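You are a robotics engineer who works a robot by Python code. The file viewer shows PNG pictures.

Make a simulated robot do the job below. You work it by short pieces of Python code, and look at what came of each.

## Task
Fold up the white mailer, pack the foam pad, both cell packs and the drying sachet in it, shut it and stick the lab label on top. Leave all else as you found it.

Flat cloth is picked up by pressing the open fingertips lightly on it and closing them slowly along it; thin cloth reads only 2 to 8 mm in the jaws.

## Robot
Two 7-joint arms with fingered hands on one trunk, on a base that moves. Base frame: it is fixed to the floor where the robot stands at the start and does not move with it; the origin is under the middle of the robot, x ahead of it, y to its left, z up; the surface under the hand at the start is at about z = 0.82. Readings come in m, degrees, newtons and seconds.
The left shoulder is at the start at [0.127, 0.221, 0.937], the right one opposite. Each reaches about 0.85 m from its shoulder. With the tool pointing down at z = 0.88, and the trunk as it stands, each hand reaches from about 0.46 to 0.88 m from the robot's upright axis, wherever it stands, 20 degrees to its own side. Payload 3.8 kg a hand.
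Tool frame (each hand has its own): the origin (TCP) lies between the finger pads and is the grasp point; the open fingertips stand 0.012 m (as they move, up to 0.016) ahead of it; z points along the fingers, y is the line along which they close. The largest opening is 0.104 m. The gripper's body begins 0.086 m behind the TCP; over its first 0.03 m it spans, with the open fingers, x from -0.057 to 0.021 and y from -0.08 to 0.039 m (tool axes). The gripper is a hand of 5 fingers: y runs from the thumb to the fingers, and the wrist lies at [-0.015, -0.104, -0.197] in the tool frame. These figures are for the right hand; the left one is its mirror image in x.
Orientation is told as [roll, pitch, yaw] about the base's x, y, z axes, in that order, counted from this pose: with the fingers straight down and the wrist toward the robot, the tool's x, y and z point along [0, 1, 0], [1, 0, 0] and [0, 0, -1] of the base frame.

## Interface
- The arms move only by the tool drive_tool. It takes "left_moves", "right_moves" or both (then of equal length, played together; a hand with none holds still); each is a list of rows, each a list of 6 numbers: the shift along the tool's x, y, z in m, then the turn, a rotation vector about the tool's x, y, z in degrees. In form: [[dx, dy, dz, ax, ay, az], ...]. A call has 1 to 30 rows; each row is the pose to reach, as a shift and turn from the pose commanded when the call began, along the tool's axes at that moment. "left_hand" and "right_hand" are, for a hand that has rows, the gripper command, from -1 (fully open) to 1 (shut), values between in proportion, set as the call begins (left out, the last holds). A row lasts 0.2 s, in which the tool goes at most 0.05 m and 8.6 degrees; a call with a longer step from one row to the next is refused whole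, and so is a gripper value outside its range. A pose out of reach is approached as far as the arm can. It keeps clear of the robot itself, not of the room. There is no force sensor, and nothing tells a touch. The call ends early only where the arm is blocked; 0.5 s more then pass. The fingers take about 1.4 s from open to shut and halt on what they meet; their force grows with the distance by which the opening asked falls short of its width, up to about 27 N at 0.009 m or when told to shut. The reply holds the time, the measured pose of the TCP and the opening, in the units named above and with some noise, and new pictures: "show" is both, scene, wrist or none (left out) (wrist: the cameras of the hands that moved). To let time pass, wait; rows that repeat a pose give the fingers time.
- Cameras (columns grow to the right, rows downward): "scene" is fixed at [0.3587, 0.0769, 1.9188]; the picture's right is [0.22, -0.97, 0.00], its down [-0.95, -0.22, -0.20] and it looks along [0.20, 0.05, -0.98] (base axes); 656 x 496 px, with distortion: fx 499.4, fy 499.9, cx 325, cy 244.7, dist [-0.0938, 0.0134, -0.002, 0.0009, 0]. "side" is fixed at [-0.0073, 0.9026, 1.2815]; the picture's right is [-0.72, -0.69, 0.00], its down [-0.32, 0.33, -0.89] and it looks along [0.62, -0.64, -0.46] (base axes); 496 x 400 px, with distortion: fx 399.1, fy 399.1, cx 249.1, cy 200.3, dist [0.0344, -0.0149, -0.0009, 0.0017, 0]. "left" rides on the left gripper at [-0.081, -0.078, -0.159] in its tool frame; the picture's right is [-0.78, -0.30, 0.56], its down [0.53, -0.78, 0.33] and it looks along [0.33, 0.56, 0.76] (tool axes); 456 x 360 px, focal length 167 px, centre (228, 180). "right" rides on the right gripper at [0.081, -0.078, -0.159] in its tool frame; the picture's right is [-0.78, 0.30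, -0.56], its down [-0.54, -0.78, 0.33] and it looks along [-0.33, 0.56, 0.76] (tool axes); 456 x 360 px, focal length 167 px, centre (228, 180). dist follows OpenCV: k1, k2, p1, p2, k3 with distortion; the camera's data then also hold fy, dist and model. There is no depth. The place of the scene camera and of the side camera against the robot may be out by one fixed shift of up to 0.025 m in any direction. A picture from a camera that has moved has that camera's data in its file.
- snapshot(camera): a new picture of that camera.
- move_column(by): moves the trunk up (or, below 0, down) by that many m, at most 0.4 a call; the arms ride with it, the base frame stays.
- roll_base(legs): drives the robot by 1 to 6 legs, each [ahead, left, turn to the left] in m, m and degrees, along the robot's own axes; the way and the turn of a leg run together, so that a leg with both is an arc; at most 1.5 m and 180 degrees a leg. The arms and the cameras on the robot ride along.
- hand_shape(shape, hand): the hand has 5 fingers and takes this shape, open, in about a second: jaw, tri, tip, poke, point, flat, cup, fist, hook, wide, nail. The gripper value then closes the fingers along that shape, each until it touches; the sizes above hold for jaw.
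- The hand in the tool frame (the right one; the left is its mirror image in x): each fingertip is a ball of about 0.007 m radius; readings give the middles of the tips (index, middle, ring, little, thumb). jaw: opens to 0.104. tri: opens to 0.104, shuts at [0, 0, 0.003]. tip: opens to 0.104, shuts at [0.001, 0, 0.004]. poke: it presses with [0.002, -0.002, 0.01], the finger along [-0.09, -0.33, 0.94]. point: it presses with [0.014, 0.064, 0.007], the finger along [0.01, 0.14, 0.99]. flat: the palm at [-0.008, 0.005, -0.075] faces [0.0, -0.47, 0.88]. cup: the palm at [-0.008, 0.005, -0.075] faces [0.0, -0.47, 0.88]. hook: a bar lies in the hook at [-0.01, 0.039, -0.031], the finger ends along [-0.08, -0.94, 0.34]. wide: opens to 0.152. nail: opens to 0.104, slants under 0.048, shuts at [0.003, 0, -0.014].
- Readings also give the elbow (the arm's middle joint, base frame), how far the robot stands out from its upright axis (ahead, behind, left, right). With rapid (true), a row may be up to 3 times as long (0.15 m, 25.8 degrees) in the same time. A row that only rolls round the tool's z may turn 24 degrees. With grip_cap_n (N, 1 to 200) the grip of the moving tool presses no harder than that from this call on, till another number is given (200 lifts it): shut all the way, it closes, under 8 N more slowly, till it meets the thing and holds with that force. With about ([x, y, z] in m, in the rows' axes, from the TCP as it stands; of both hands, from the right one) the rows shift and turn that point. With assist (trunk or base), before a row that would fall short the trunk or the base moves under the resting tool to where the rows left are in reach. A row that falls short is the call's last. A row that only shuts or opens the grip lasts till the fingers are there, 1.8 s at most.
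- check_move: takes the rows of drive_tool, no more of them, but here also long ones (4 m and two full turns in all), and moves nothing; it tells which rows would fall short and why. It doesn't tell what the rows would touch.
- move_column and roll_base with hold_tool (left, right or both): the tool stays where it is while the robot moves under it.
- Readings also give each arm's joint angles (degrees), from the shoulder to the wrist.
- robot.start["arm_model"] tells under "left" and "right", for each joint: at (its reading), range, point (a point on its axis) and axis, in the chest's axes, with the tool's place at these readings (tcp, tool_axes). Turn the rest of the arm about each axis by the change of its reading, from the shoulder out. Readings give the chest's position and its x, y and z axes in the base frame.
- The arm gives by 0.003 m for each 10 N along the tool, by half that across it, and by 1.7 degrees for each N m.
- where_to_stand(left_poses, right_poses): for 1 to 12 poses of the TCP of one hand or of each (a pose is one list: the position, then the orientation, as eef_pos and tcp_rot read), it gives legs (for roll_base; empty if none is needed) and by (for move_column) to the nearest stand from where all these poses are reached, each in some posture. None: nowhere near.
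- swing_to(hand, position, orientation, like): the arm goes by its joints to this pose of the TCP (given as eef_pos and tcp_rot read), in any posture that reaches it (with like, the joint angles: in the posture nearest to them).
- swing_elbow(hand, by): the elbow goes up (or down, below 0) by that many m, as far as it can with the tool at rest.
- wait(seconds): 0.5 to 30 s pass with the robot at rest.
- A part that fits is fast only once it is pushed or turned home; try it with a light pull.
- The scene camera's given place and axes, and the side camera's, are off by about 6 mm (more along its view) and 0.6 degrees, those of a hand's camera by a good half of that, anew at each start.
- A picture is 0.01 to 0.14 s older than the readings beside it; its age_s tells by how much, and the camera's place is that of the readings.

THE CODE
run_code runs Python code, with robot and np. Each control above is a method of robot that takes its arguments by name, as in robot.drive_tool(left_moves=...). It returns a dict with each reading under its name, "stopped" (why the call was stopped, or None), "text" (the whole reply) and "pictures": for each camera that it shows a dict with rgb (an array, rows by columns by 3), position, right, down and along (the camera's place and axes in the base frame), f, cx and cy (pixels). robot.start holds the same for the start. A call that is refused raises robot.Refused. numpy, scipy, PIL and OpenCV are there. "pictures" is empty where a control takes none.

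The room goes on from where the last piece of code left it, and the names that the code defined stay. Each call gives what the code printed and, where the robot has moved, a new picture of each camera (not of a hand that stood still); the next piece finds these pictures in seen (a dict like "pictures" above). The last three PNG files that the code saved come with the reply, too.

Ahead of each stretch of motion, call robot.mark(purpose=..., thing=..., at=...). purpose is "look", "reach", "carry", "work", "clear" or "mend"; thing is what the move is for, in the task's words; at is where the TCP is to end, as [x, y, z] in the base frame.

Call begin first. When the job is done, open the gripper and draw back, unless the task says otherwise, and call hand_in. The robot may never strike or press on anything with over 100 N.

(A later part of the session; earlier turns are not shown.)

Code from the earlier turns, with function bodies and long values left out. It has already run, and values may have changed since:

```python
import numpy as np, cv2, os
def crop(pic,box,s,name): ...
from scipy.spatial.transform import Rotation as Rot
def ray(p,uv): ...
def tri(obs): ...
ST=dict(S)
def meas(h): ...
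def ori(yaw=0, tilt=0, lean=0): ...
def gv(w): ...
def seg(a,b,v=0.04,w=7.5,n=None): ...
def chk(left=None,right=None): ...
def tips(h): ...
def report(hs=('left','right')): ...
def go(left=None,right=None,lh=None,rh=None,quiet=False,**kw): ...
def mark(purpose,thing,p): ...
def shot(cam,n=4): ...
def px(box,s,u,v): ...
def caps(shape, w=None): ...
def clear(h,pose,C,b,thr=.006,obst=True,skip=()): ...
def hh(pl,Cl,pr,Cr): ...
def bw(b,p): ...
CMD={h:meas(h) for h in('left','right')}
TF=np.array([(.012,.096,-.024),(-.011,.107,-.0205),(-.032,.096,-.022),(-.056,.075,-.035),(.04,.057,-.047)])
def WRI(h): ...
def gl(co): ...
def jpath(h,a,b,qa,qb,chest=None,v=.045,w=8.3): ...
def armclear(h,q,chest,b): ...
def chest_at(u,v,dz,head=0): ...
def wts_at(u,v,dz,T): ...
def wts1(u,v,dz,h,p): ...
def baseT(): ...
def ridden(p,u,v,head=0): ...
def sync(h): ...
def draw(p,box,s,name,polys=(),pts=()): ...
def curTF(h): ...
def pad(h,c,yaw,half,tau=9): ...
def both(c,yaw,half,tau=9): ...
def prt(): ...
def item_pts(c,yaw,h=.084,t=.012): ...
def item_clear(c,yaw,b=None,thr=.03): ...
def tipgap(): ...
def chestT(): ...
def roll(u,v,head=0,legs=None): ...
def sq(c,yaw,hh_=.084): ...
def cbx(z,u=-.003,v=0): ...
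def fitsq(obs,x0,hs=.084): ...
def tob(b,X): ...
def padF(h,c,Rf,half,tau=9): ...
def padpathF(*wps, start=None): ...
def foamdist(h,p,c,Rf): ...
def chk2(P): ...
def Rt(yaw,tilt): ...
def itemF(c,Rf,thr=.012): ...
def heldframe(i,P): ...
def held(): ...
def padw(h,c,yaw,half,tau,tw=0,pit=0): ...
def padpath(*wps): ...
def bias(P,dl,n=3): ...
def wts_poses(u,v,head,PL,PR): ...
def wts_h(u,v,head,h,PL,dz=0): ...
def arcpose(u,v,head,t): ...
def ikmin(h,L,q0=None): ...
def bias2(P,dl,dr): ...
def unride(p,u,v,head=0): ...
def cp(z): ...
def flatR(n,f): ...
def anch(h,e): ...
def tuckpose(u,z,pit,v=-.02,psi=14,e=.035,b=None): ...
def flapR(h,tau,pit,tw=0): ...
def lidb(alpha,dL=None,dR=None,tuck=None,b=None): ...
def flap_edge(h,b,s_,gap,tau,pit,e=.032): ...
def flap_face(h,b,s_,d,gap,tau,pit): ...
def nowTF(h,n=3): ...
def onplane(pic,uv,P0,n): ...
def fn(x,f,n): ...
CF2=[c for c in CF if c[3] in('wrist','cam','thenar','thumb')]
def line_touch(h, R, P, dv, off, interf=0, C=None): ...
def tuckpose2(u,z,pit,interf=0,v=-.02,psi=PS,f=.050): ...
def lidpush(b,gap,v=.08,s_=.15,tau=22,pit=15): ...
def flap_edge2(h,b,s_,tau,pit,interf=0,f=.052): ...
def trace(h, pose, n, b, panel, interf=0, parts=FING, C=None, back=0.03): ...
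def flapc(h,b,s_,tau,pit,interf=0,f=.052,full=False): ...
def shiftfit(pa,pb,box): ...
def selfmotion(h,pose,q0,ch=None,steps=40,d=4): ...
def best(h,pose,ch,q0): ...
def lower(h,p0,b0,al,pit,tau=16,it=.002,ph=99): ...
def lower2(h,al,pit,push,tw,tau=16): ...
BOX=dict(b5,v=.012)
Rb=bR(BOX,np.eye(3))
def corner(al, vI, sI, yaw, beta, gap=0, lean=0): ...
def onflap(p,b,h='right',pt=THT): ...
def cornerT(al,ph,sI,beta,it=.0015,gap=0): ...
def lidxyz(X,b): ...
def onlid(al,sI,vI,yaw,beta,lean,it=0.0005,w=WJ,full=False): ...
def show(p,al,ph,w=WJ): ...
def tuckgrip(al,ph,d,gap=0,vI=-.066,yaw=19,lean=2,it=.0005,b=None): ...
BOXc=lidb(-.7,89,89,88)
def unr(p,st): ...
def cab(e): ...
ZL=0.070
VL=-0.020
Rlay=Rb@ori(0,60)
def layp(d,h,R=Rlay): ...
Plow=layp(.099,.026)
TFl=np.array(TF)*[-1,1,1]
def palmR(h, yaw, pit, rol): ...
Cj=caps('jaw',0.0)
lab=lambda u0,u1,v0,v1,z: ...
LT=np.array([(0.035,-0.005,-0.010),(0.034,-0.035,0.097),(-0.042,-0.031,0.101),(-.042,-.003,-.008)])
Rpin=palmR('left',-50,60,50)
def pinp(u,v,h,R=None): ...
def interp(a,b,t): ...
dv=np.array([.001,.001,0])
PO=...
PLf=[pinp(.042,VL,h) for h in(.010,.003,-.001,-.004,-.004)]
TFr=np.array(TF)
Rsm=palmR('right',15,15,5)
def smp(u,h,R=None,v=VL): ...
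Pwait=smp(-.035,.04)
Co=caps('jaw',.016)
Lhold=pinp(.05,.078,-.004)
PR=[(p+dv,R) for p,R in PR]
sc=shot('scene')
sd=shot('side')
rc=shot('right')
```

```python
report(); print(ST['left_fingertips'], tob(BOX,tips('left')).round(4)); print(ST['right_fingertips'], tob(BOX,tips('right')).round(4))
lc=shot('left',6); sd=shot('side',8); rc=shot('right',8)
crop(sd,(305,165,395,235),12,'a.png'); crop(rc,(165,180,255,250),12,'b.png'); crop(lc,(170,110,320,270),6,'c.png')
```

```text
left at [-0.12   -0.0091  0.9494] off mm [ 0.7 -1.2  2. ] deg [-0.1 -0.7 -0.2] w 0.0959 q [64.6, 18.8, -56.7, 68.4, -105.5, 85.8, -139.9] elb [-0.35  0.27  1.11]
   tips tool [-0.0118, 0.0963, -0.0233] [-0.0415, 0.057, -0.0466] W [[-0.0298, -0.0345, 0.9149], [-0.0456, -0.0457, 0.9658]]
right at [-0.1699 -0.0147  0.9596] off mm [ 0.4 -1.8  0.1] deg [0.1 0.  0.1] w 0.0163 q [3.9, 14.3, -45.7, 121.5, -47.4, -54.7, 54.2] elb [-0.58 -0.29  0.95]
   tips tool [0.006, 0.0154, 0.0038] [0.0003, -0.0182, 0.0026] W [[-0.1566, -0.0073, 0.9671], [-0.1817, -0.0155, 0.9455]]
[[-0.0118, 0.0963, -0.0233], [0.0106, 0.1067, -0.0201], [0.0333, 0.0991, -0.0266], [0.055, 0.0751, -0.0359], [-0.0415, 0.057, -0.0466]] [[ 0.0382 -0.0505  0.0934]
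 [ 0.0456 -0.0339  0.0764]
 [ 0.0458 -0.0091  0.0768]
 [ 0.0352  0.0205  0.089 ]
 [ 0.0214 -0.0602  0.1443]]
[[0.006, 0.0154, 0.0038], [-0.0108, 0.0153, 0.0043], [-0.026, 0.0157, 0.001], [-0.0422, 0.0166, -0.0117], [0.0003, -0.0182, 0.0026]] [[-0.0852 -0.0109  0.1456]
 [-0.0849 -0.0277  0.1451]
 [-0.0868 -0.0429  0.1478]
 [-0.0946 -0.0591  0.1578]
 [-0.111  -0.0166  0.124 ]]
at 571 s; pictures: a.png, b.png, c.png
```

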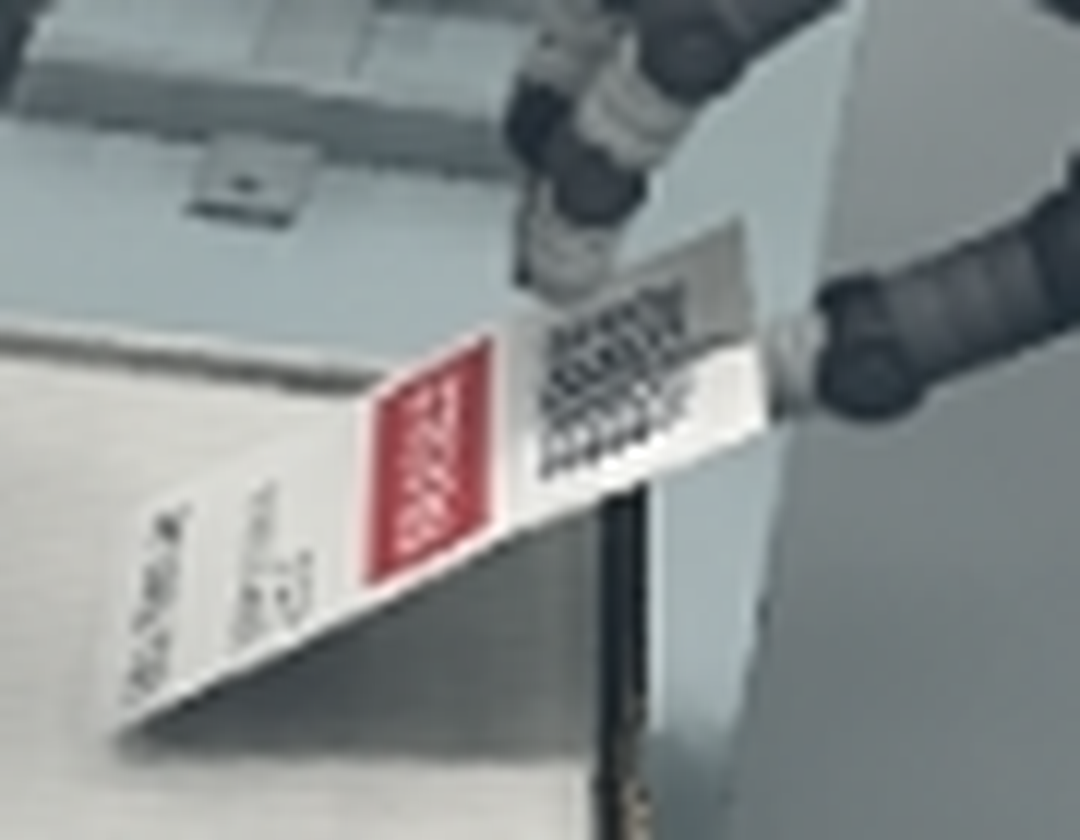

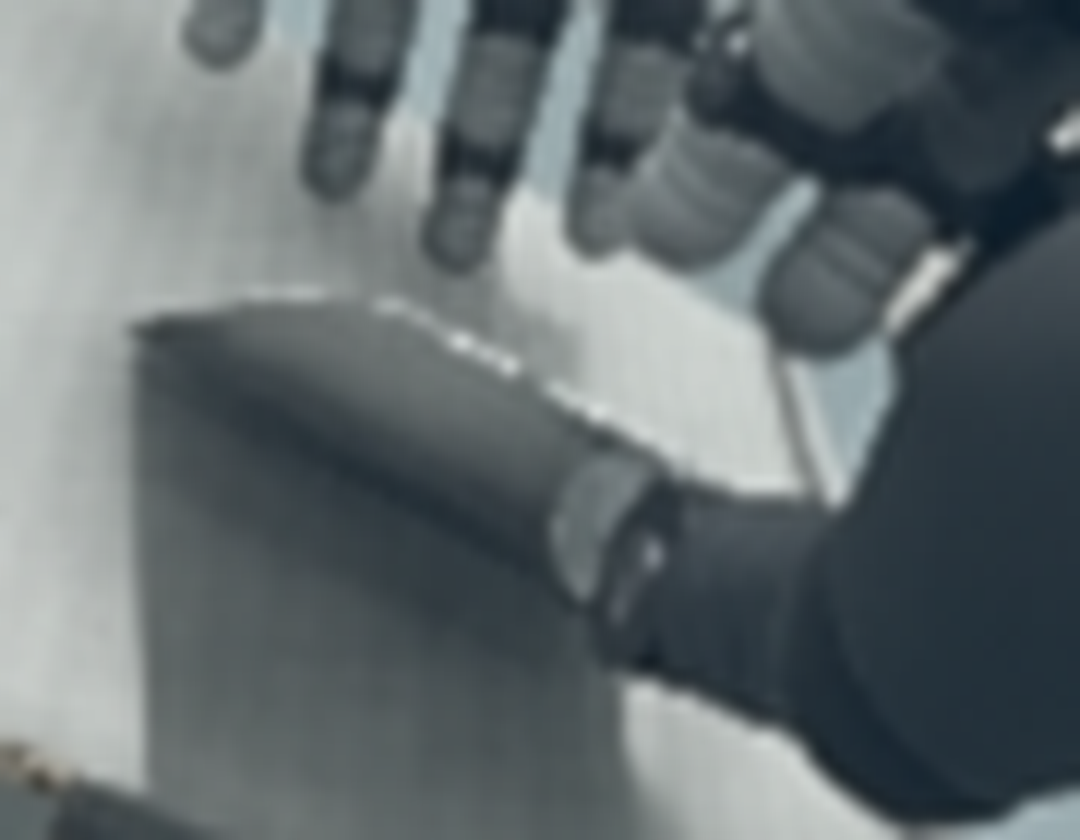

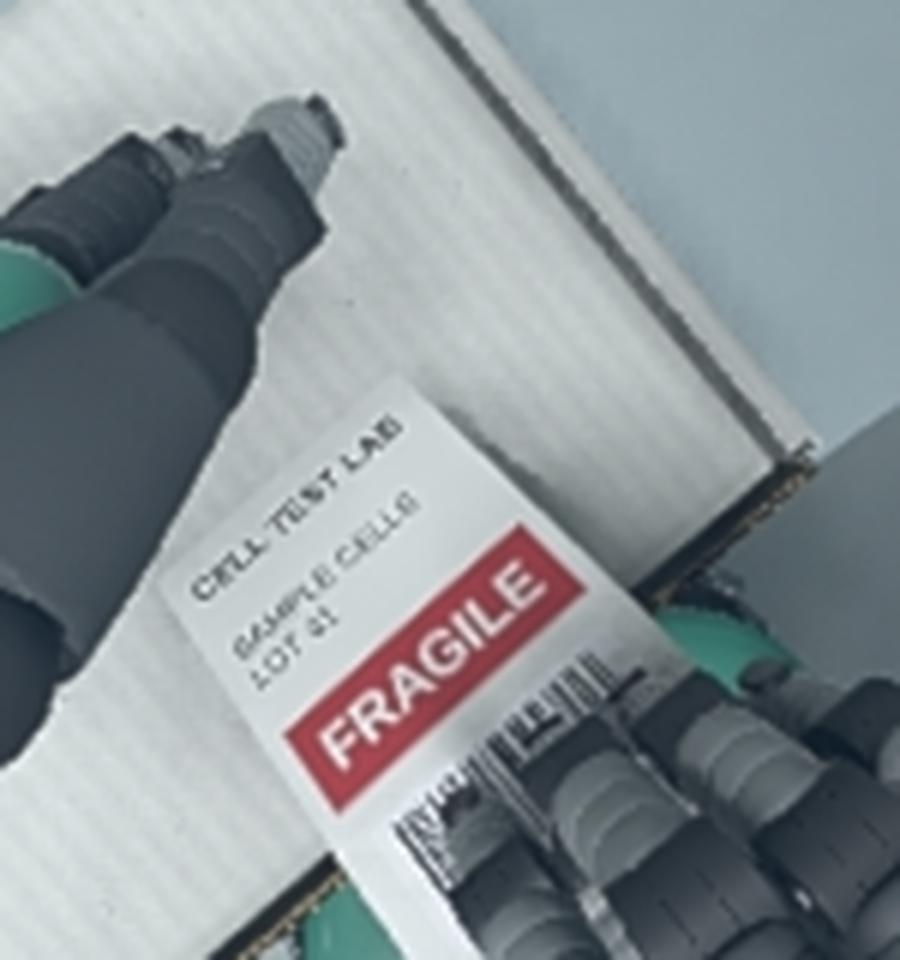

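```python
pS=lambda x,y:px((305,165,395,235),12,x,y); pR=lambda x,y:px((165,180,255,250),12,x,y); pL=lambda x,y:px((170,110,320,270),6,x,y); pC=lambda x,y:px((105,230,285,390),6,x,y)
p,R=meas('right')
def show(n,X,r=None): print(n,'box',tob(BOX,X).round(4),'tool',((X-p)@R).round(4),r)
show('nearL',*tri([(sd,pS(768,427)),(rc,pR(385,303))]))
show('farL',*tri([(sd,pS(113,738)),(rc,pR(133,330))]))
show('farL2',*tri([(sd,pS(113,738)),(lc,pL(157,578))]))
show('farR',*tri([(sc,pC(686,488)),(lc,pL(395,376))]))
show('redL far',*tri([(sd,pS(367,587)),(lc,pL(284,737)),(sc,pC(491,659))]))
show('redR far',*tri([(sd,pS(370,397)),(lc,pL(523,522)),(sc,pC(685,598))]))
show('redL near',*tri([(sd,pS(492,520)),(lc,pL(336,815))]))
show('redR near',*tri([(sd,pS(495,335)),(lc,pL(588,589))]))
X=tri([(sd,pS(768,427)),(rc,pR(385,303))])[0]
v=ray(sd,pS(742,215))[0]; t=((X-sd['position'])@R[:,0]-.077)/(v@R[:,0]); show('nearR',sd['position']+v*t)
draw(sd,(305,165,395,235),12,'a.png',pts=list(tips('right')))
```

```text
nearL box [-0.1171  0.0184  0.1346] tool [ 0.0353 -0.0157 -0.0094] [0.0009, 0.0009]
farL box [-0.0275  0.0173  0.0701] tool [0.0341 0.0078 0.0986] [0.0008, 0.0008]
farL2 box [-0.0247  0.0206  0.071 ] tool [0.0373 0.0104 0.0998] [0.0032, 0.0032]
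farR box [-0.0221 -0.0542  0.0554] tool [-0.0375  0.0019  0.1129] [0.0002, 0.0002]
redL far box [-0.0631  0.0157  0.0999] tool [0.0325 0.0012 0.0526] [0.0003, 0.0013, 0.0011]
redR far box [-0.0617 -0.0512  0.0986] tool [-0.0344  0.0014  0.0543] [0.0011, 0.0011, 0.0015]
redL near box [-0.0788  0.0162  0.1137] tool [ 0.033  -0.0012  0.0318] [0.0015, 0.0015]
redR near box [-0.078  -0.0501  0.1128] tool [-0.0333 -0.0012  0.033 ] [0.0013, 0.0013]
nearR box [-0.1148 -0.0586  0.1348] tool [-0.0417 -0.0138 -0.0081] None
at 571 s; pictures: a.png
```

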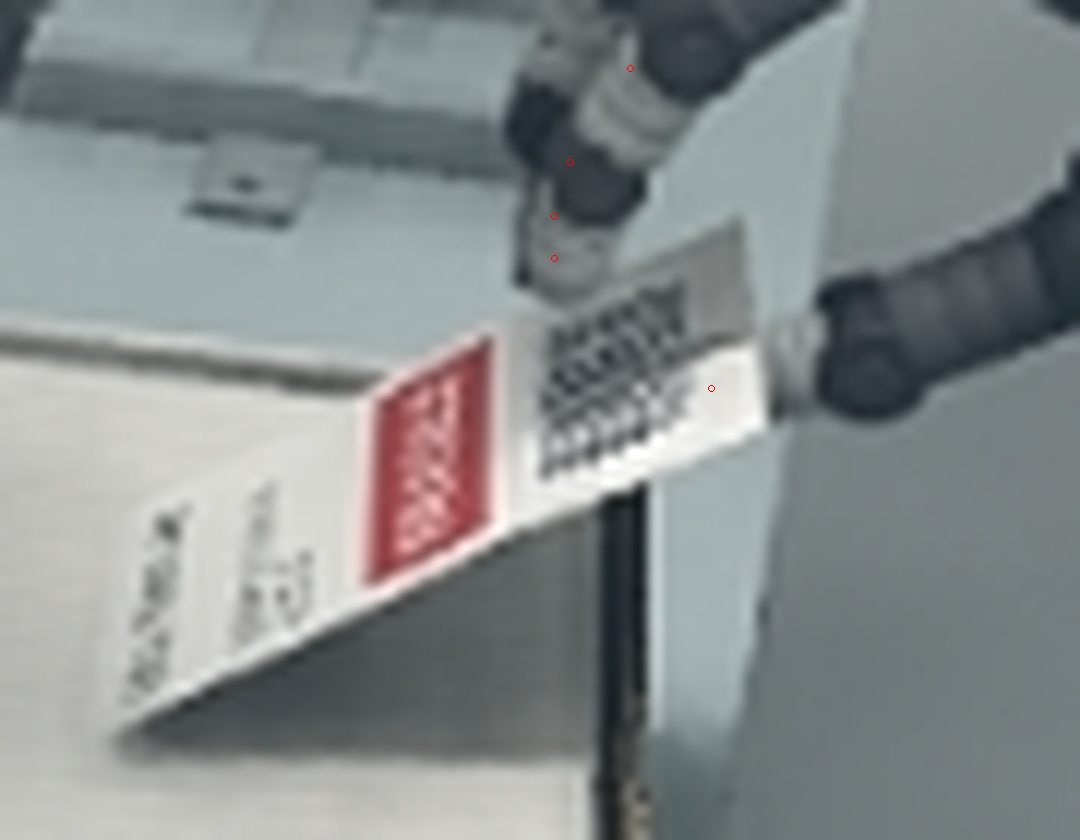

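```python
mark('mend','lab label',CMD['right'][0]); go(right=[CMD['right']],rh=1,grip_cap_n=5)
print(ST['right_fingertips'])
sd=shot('side'); rc=shot('right'); crop(sd,(305,165,395,235),12,'a.png'); crop(rc,(165,180,255,250),12,'b.png')
Rp2=palmR('left',-50,68,70); X=TFl@Rp2.T@Rb; print(((X-X[1])*1000).round().astype(int).tolist())
for R_ in (Rpin,Rp2,palmR('left',-55,66,60),palmR('left',-60,66,55)):
    X=TFl@R_.T@Rb
    print(((X-X[1])*1000).round().astype(int).tolist(),[hh(pinp(u,VL,-.006,R_),CF2,Plow,c)[0] for u in(.04,.0,-.01) for c in (Cj,caps('jaw',.04))], ikmin('left',seg(CMD['left'],pinp(.04,VL,.02,R_)))[-1][0])
```

```text
t 572.4
right at [-0.1699 -0.0148  0.9594] off mm [ 0.4 -1.8 -0.1] deg [ 0.1 -0.1 -0. ] w 0.0048 q [3.9, 14.4, -45.7, 121.4, -47.6, -54.7, 54.3] elb [-0.58 -0.29  0.95]
   tips tool [0.0066, 0.0039, 0.0032] [0.0, -0.0097, 0.001] W [[-0.1656, -0.0077, 0.9596], [-0.1764, -0.0154, 0.9522]]
[[0.0066, 0.0039, 0.0032], [-0.0112, 0.0048, 0.0027], [-0.0271, 0.0, -0.0007], [-0.0434, 0.0017, -0.0118], [0.0, -0.0097, 0.001]]
[[1, -17, 18], [0, 0, 0], [-11, 21, 1], [-24, 48, 16], [1, -30, 70]]
[[-8, -16, 17], [0, 0, 0], [-4, 23, -1], [-11, 54, 12], [-23, -27, 68]] [36, 25, 7, -3, -2, -10] [66, 19, -56, 70, -104, 88, -138]
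[[1, -17, 18], [0, 0, 0], [-11, 21, 1], [-24, 48, 16], [1, -30, 70]] [50, 47, 20, 13, 11, 6] [69, 13, -54, 60, -103, 91, -121]
[[-5, -17, 17], [0, 0, 0], [-6, 23, 1], [-13, 52, 16], [-12, -30, 69]] [49, 39, 19, 8, 10, 1] [70, 14, -56, 59, -102, 93, -136]
[[-8, -16, 17], [0, 0, 0], [-2, 24, 1], [-4, 53, 16], [-19, -29, 68]] [46, 36, 12, 1, 3, -6] [72, 12, -58, 55, -102, 95, -147]
at 572 s; pictures: scene, right, side, a.png, b.png
```

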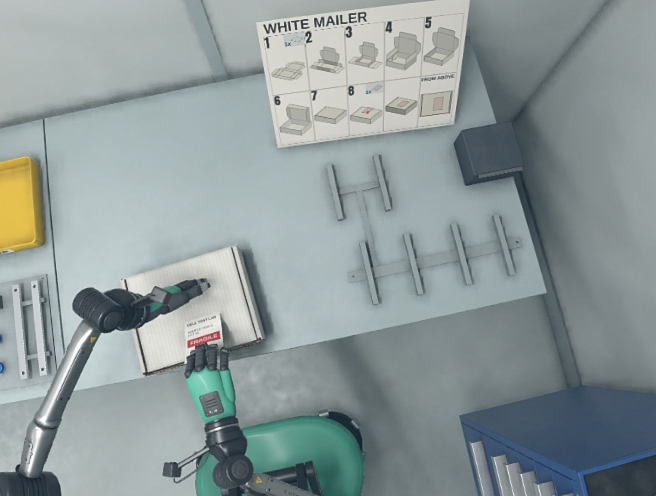

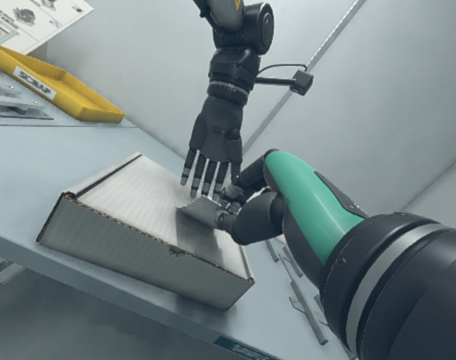

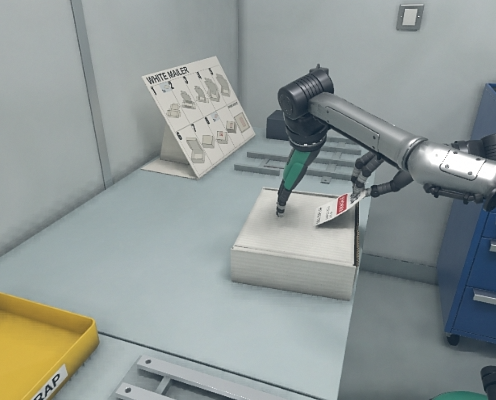

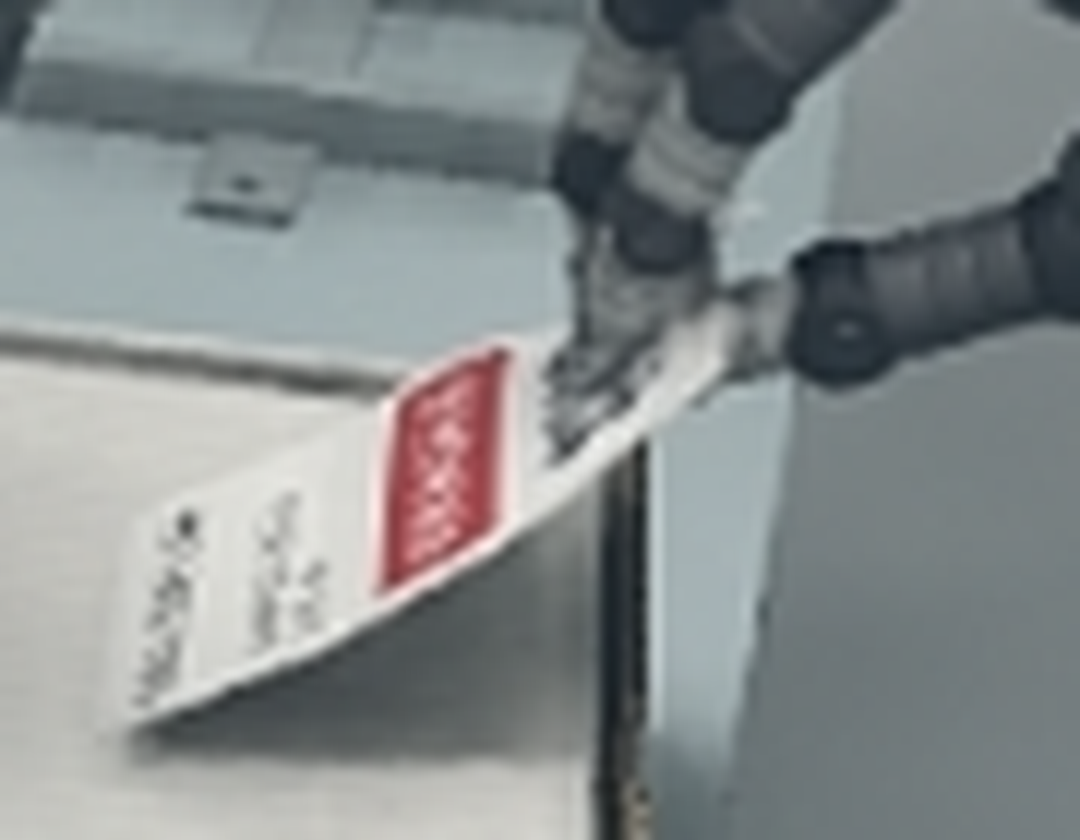

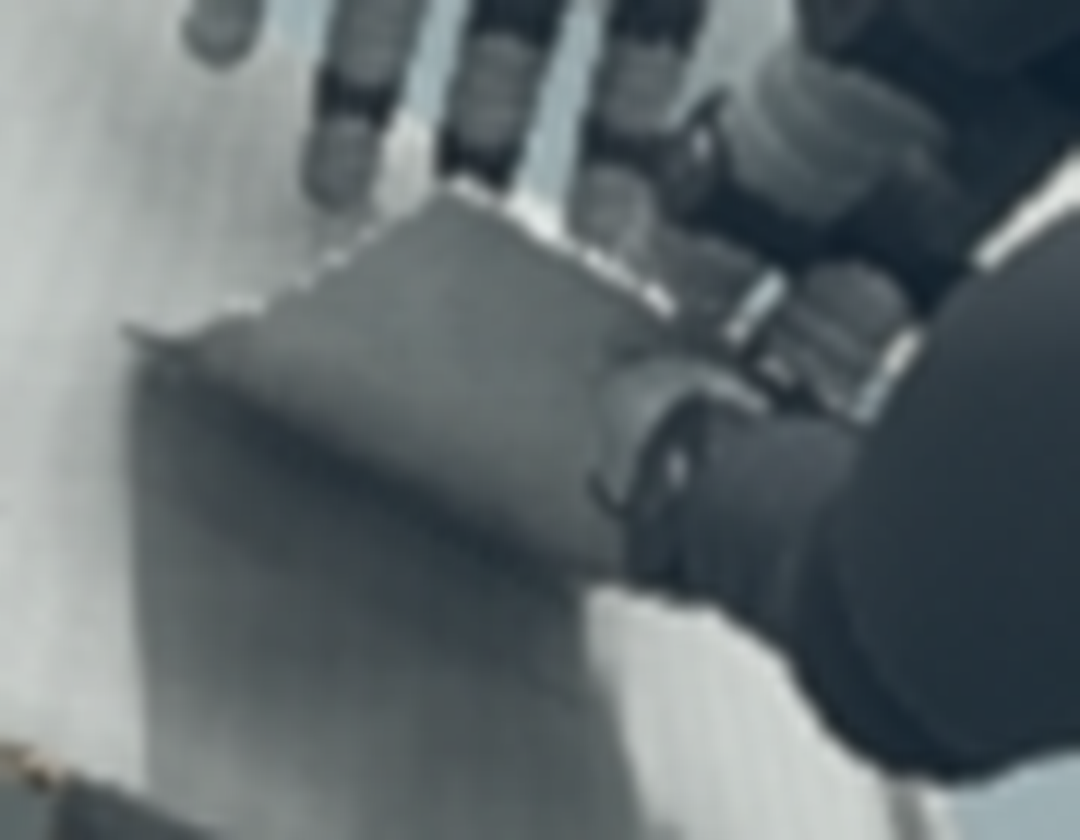

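```python
PR=[layp(d,h,Rb@ori(0,t)) for d,h,t in((.157,.076,46),(.154,.085,52),(.144,.092,57),(.126,.096,60),(.104,.097,60),(.084,.095,60),(.072,.092,60),(.068,.089,60))]
PR=[(p+[.001,.002,0],R) for p,R in PR]
PLf=[pinp(.042,v,h,interp((np.zeros(3),Rpin),(np.zeros(3),Rp2),t)[1]) for v,h,t in((VL,.004,0),(VL+.005,.014,.1),(0,.025,.3),(.025,.033,.55),(.045,.038,.8),(.055,.04,.95),(.058,.04,1),(.058,.04,1))]
print([hh(a,CF2,b,Cj)[0] for a,b in zip(PLf,PR)])
if chk2({'left':PLf,'right':PR}):
    mark('mend','lab label',PR[-1][0]); go(left=PLf,right=PR)
    sc=shot('scene'); sd=shot('side'); rc=shot('right'); lc=shot('left')
    p,R=meas('right'); PO2=PO+[p+LT@R.T]
    draw(sc,(105,230,285,390),6,'a.png',polys=PO2); draw(sd,(235,150,385,270),7,'b.png',polys=PO2); draw(rc,(130,150,290,280),6,'c.png',polys=PO2)
```

```text
[60, 65, 68, 67, 64, 53, 45, 42]
every row is in reach
t 575.2
left at [-0.11    0.0438  1.009 ] off mm [ 0.2 -0.6  0.2] deg [-0.3  0.5 -0.2] w 0.0959 q [67.9, 24.2, -51.4, 67.0, -98.2, 95.5, -124.0] elb [-0.35  0.3   1.13]
   tips tool [-0.0118, 0.0963, -0.0233] [-0.0415, 0.057, -0.0466] W [[-0.0263, 0.0452, 0.9547], [-0.0262, 0.0323, 1.0076]]
right at [-0.0808 -0.0031  0.9813] off mm [-0.1 -0.1  0.8] deg [-0.1 -0.1 -0.2] w 0.0018 q [16.1, 12.7, -47.0, 102.0, -70.5, -43.5, 81.4] elb [-0.52 -0.28  0.95]
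   tips tool [0.0067, 0.0026, 0.0033] [0.0011, -0.0086, 0.0017] W [[-0.0773, 0.004, 0.9819], [-0.0837, -0.0023, 0.973]]
at 575 s; pictures: scene, right, left, side, a.png, b.png, c.png
```

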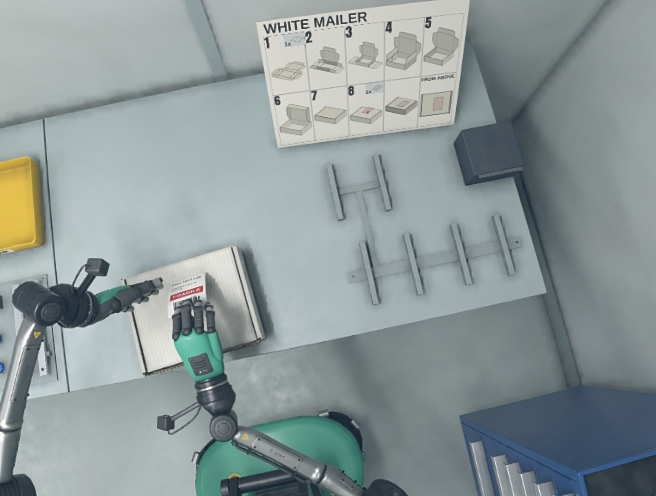

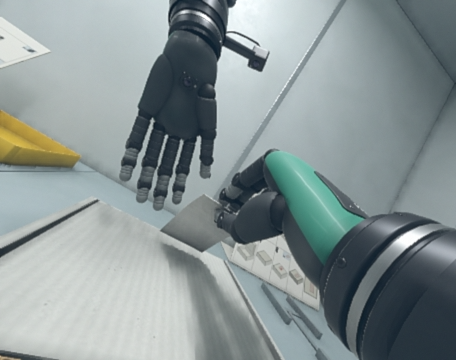

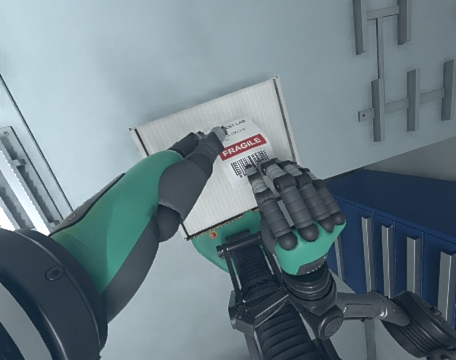

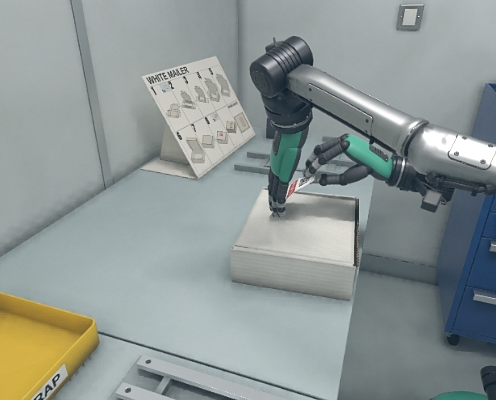

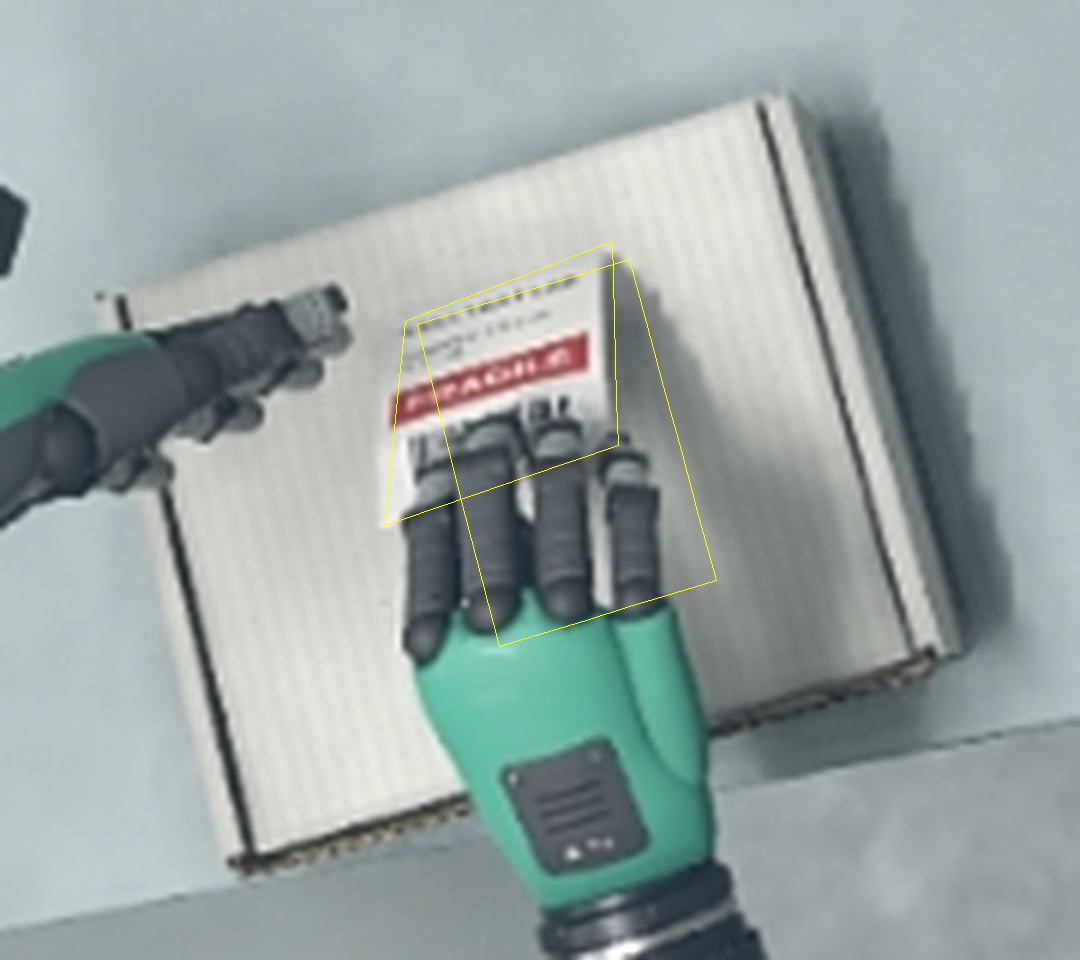

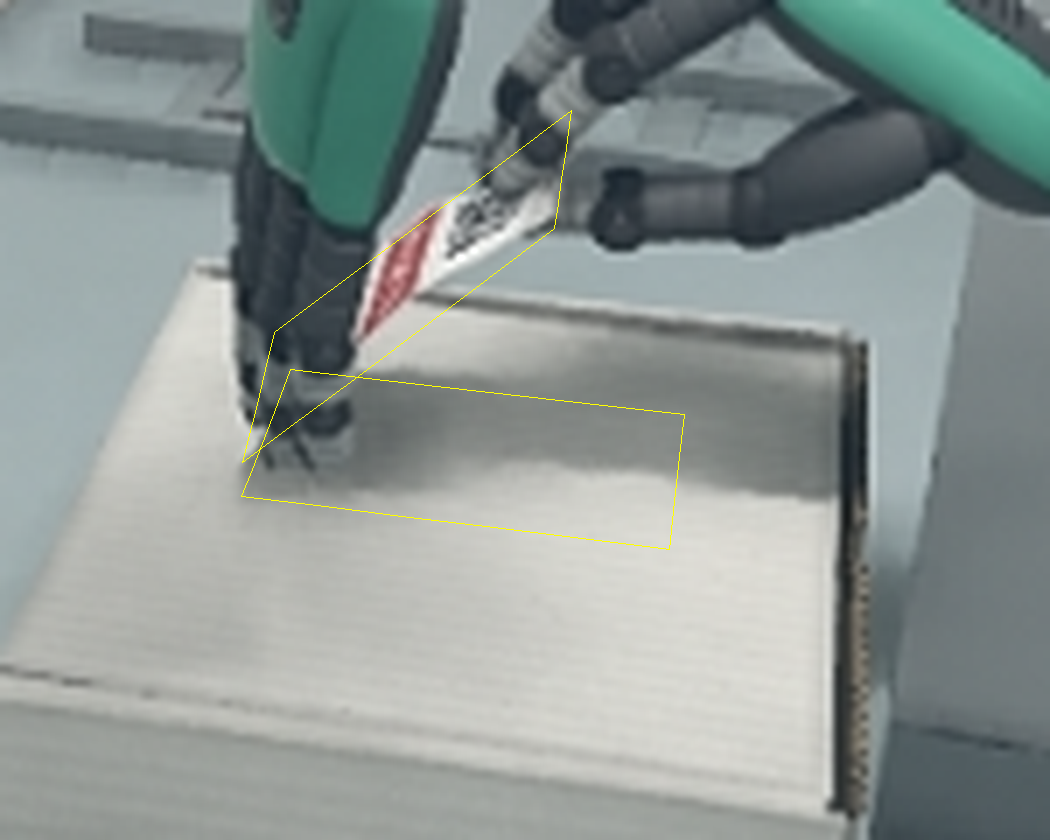

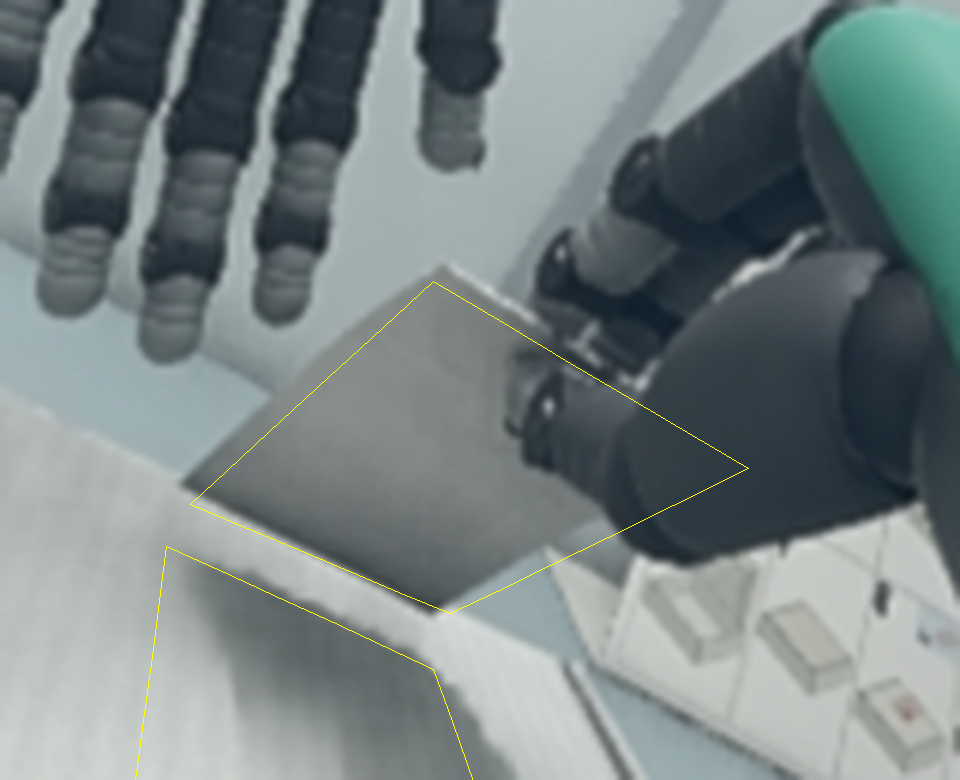

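```python
Rlay2=Rb@ori(-1.2,60); dv=np.array([.001,0,0])
PR=[layp(d,h,Rlay2) for d,h in((.067,.082),(.070,.076),(.076,.070),(.083,.062),(.089,.054),(.094,.0455),(.0975,.037),(.0995,.030),(.1,.025),(.1,.024))]
PR=[(p+dv,R) for p,R in PR]
PLf=[pinp(.040,v,h,Rp2) for v,h in((.058,.04),(.058,.04),(.056,.04),(.050,.04),(.040,.039),(.026,.037),(.010,.034),(-.005,.029),(-.016,.022),(VL,.014),(VL,.006),(VL,0),(VL,-.005),(VL,-.010),(VL,-.010),(VL,-.010),(VL,-.010))]
PR+=[PR[-1]]*(len(PLf)-len(PR))
print([hh(a,CF2,b,Cj)[0] for a,b in zip(PLf,PR)])
if chk2({'left':PLf,'right':PR}):
    mark('work','lab label',PR[-1][0]); go(left=PLf,right=PR)
    print(ST['left_fingertips'], tob(BOX,tips('left')).round(4))
    sc=shot('scene'); sd=shot('side'); rc=shot('right'); lc=shot('left')
    draw(sc,(105,230,285,390),6,'a.png',polys=PO); draw(sd,(235,150,385,270),7,'b.png',polys=PO); draw(rc,(130,150,290,280),6,'c.png')
```

```text
[41, 45, 51, 58, 60, 62, 59, 56, 52, 49, 49, 49, 50, 51, 51, 51, 51]
every row is in reach
t 579.1
left at [-0.1049 -0.0336  0.9666] off mm [-0.5 -0.1  7.8] deg [ 0.2 -1.6 -0. ] w 0.0959 q [67.1, 14.0, -55.4, 60.7, -103.9, 87.7, -122.0] elb [-0.34  0.25  1.12]
   tips tool [-0.0118, 0.0963, -0.0233] [-0.0415, 0.057, -0.0466] W [[-0.0193, -0.0315, 0.9154], [-0.0212, -0.0448, 0.9682]]
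right at [-0.1141 -0.0075  0.9166] off mm [-1.5  0.6  1.1] deg [-0.1 -0.1  0.1] w 0.0012 q [11.2, 14.6, -50.6, 96.9, -84.0, -46.7, 95.8] elb [-0.54 -0.29  0.95]
   tips tool [0.0055, 0.0028, 0.0026] [0.0011, -0.0086, 0.0017] W [[-0.1109, -0.0018, 0.9177], [-0.117, -0.0067, 0.9083]]
[[-0.0118, 0.0963, -0.0233], [0.0103, 0.1045, -0.0149], [0.0332, 0.0975, -0.0238], [0.055, 0.0751, -0.0359], [-0.0415, 0.057, -0.0466]] [[ 0.049  -0.0486  0.0939]
 [ 0.0427 -0.0333  0.0751]
 [ 0.0372 -0.0085  0.0772]
 [ 0.0235  0.0179  0.0926]
 [ 0.0458 -0.0616  0.1467]]
at 579 s; pictures: scene, right, left, side, a.png, b.png, c.png
```

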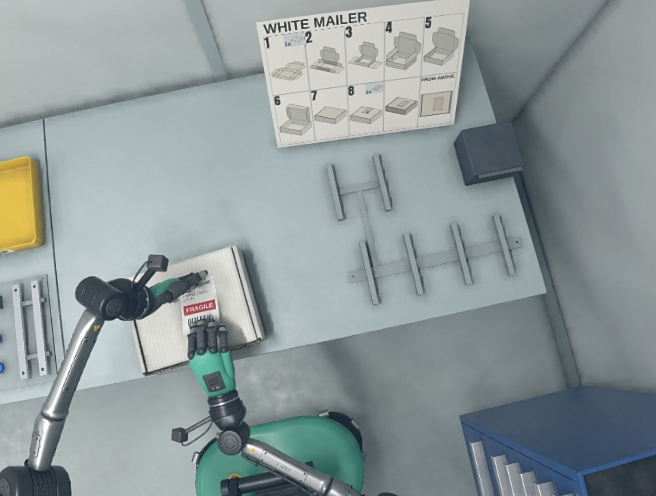

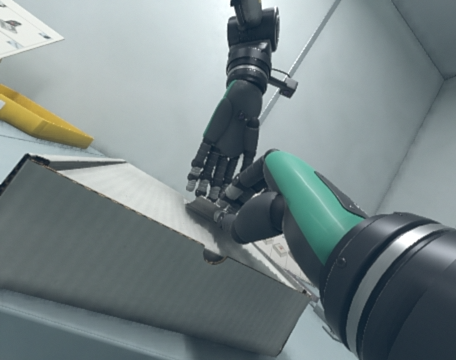

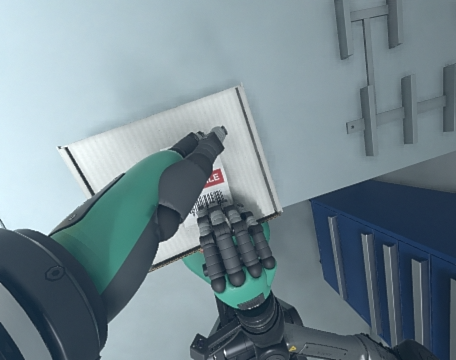

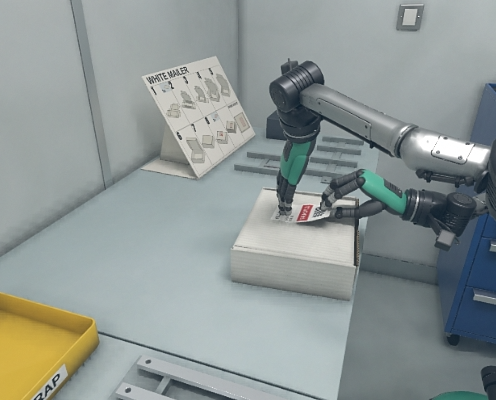

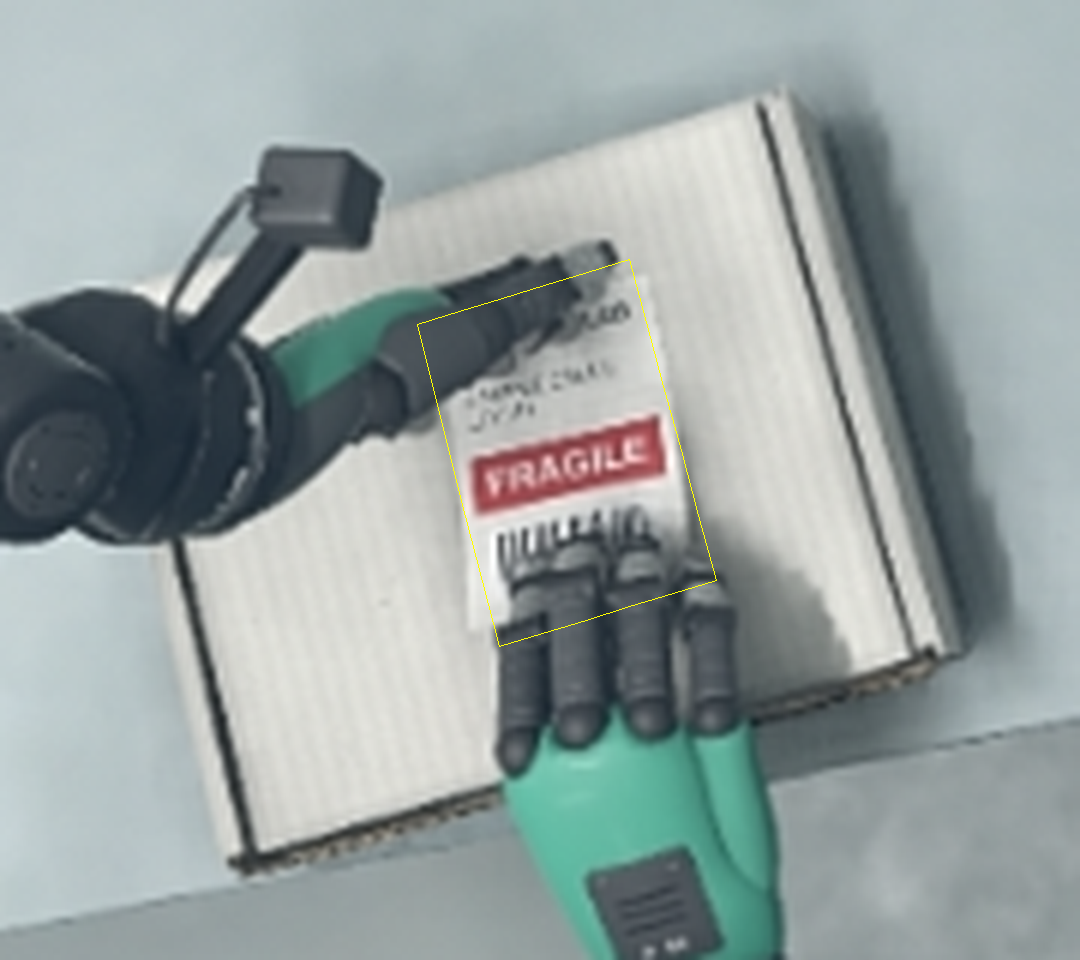

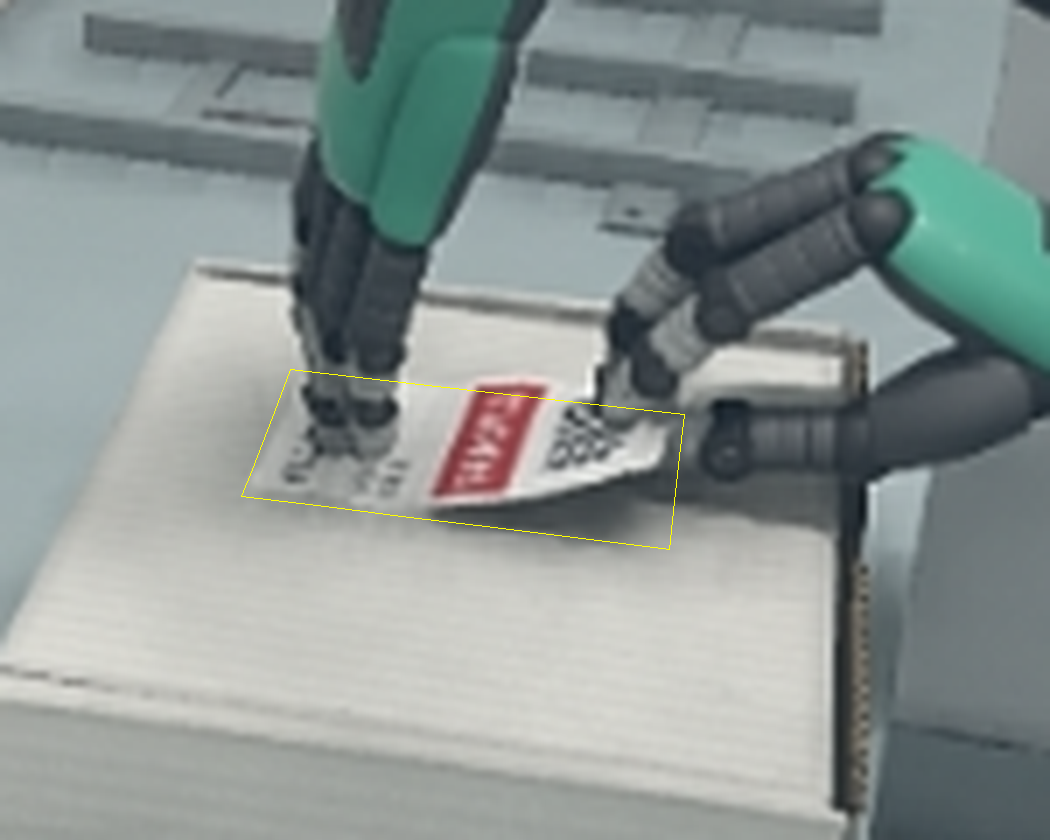

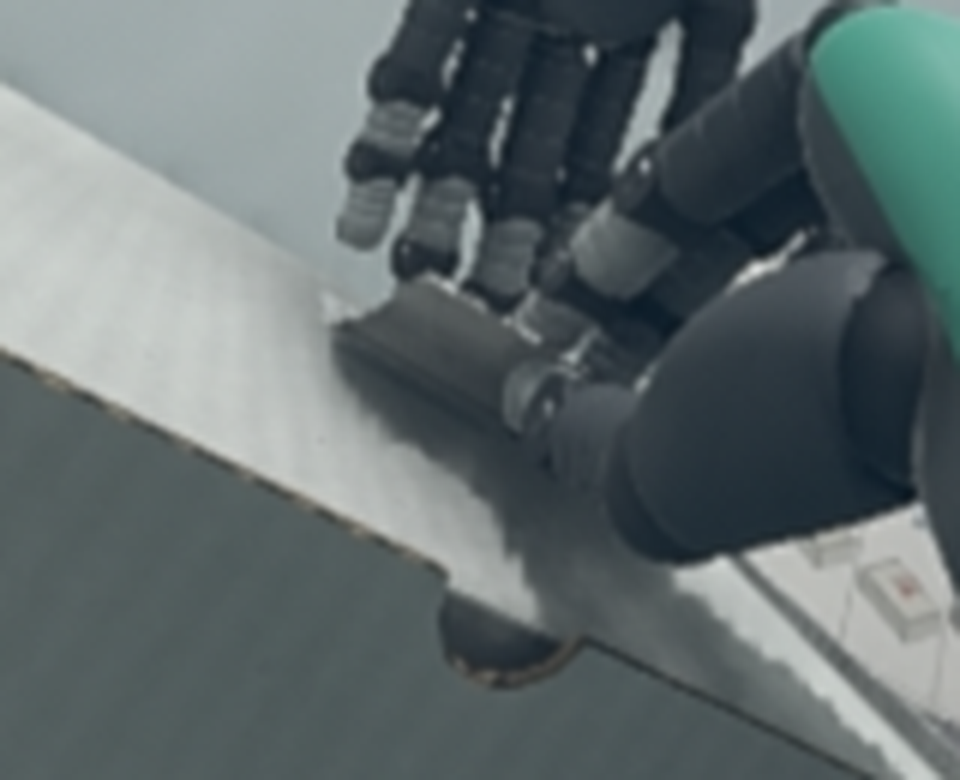

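```python
PR=[layp(d,h,Rlay2) for d,h in((.098,.027),(.096,.030),(.095,.031),(.095,.031),(.095,.031),(.098,.031),(.103,.031))]
PR=[(p+dv,R) for p,R in PR]
print(clear('right',PR[-1],caps('jaw',.024),BOXc,.012))
mark('clear','lab label',PR[-1][0]); go(right=PR,rh=gv(.024))
report(('left',)); print(ST['left_fingertips'], tob(BOX,tips('left')).round(4))
sc=shot('scene'); sd=shot('side'); rc=shot('right'); lc=shot('left')
draw(sc,(105,230,285,390),6,'a.png',polys=PO); draw(sd,(265,175,365,245),10.5,'b.png',polys=PO); draw(rc,(165,170,265,255),10,'c.png')
```

```text
{'thumb/lid': 5}
t 581.9
right at [-0.1166 -0.0069  0.9243] off mm [-1.1  1.5  1.8] deg [-0.1 -0.1  0.1] w 0.0246 q [11.0, 14.5, -50.3, 98.2, -83.0, -46.5, 94.1] elb [-0.55 -0.29  0.95]
   tips tool [0.0069, 0.0194, 0.0043] [-0.0002, -0.0205, 0.0027] W [[-0.1038, 0.0011, 0.939], [-0.1245, -0.0078, 0.9052]]
left at [-0.1033 -0.0351  0.9668] off mm [ 1.1 -1.6  8. ] deg [ 0.2 -2.3 -0.2] w 0.0959 q [67.0, 13.9, -55.5, 60.8, -104.1, 87.4, -122.3] elb [-0.34  0.25  1.12]
   tips tool [-0.0118, 0.0963, -0.0233] [-0.0415, 0.057, -0.0466] W [[-0.0171, -0.0333, 0.9167], [-0.0196, -0.0466, 0.9694]]
[[-0.0118, 0.0963, -0.0233], [0.0107, 0.1067, -0.0211], [0.0332, 0.0975, -0.0238], [0.055, 0.0751, -0.0359], [-0.0415, 0.057, -0.0466]] [[ 0.051  -0.0506  0.0952]
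 [ 0.0506 -0.0323  0.0783]
 [ 0.0396 -0.0105  0.0782]
 [ 0.0258  0.016   0.0935]
 [ 0.0472 -0.0636  0.1479]]
at 582 s; pictures: scene, right, side, a.png, b.png, c.png
```

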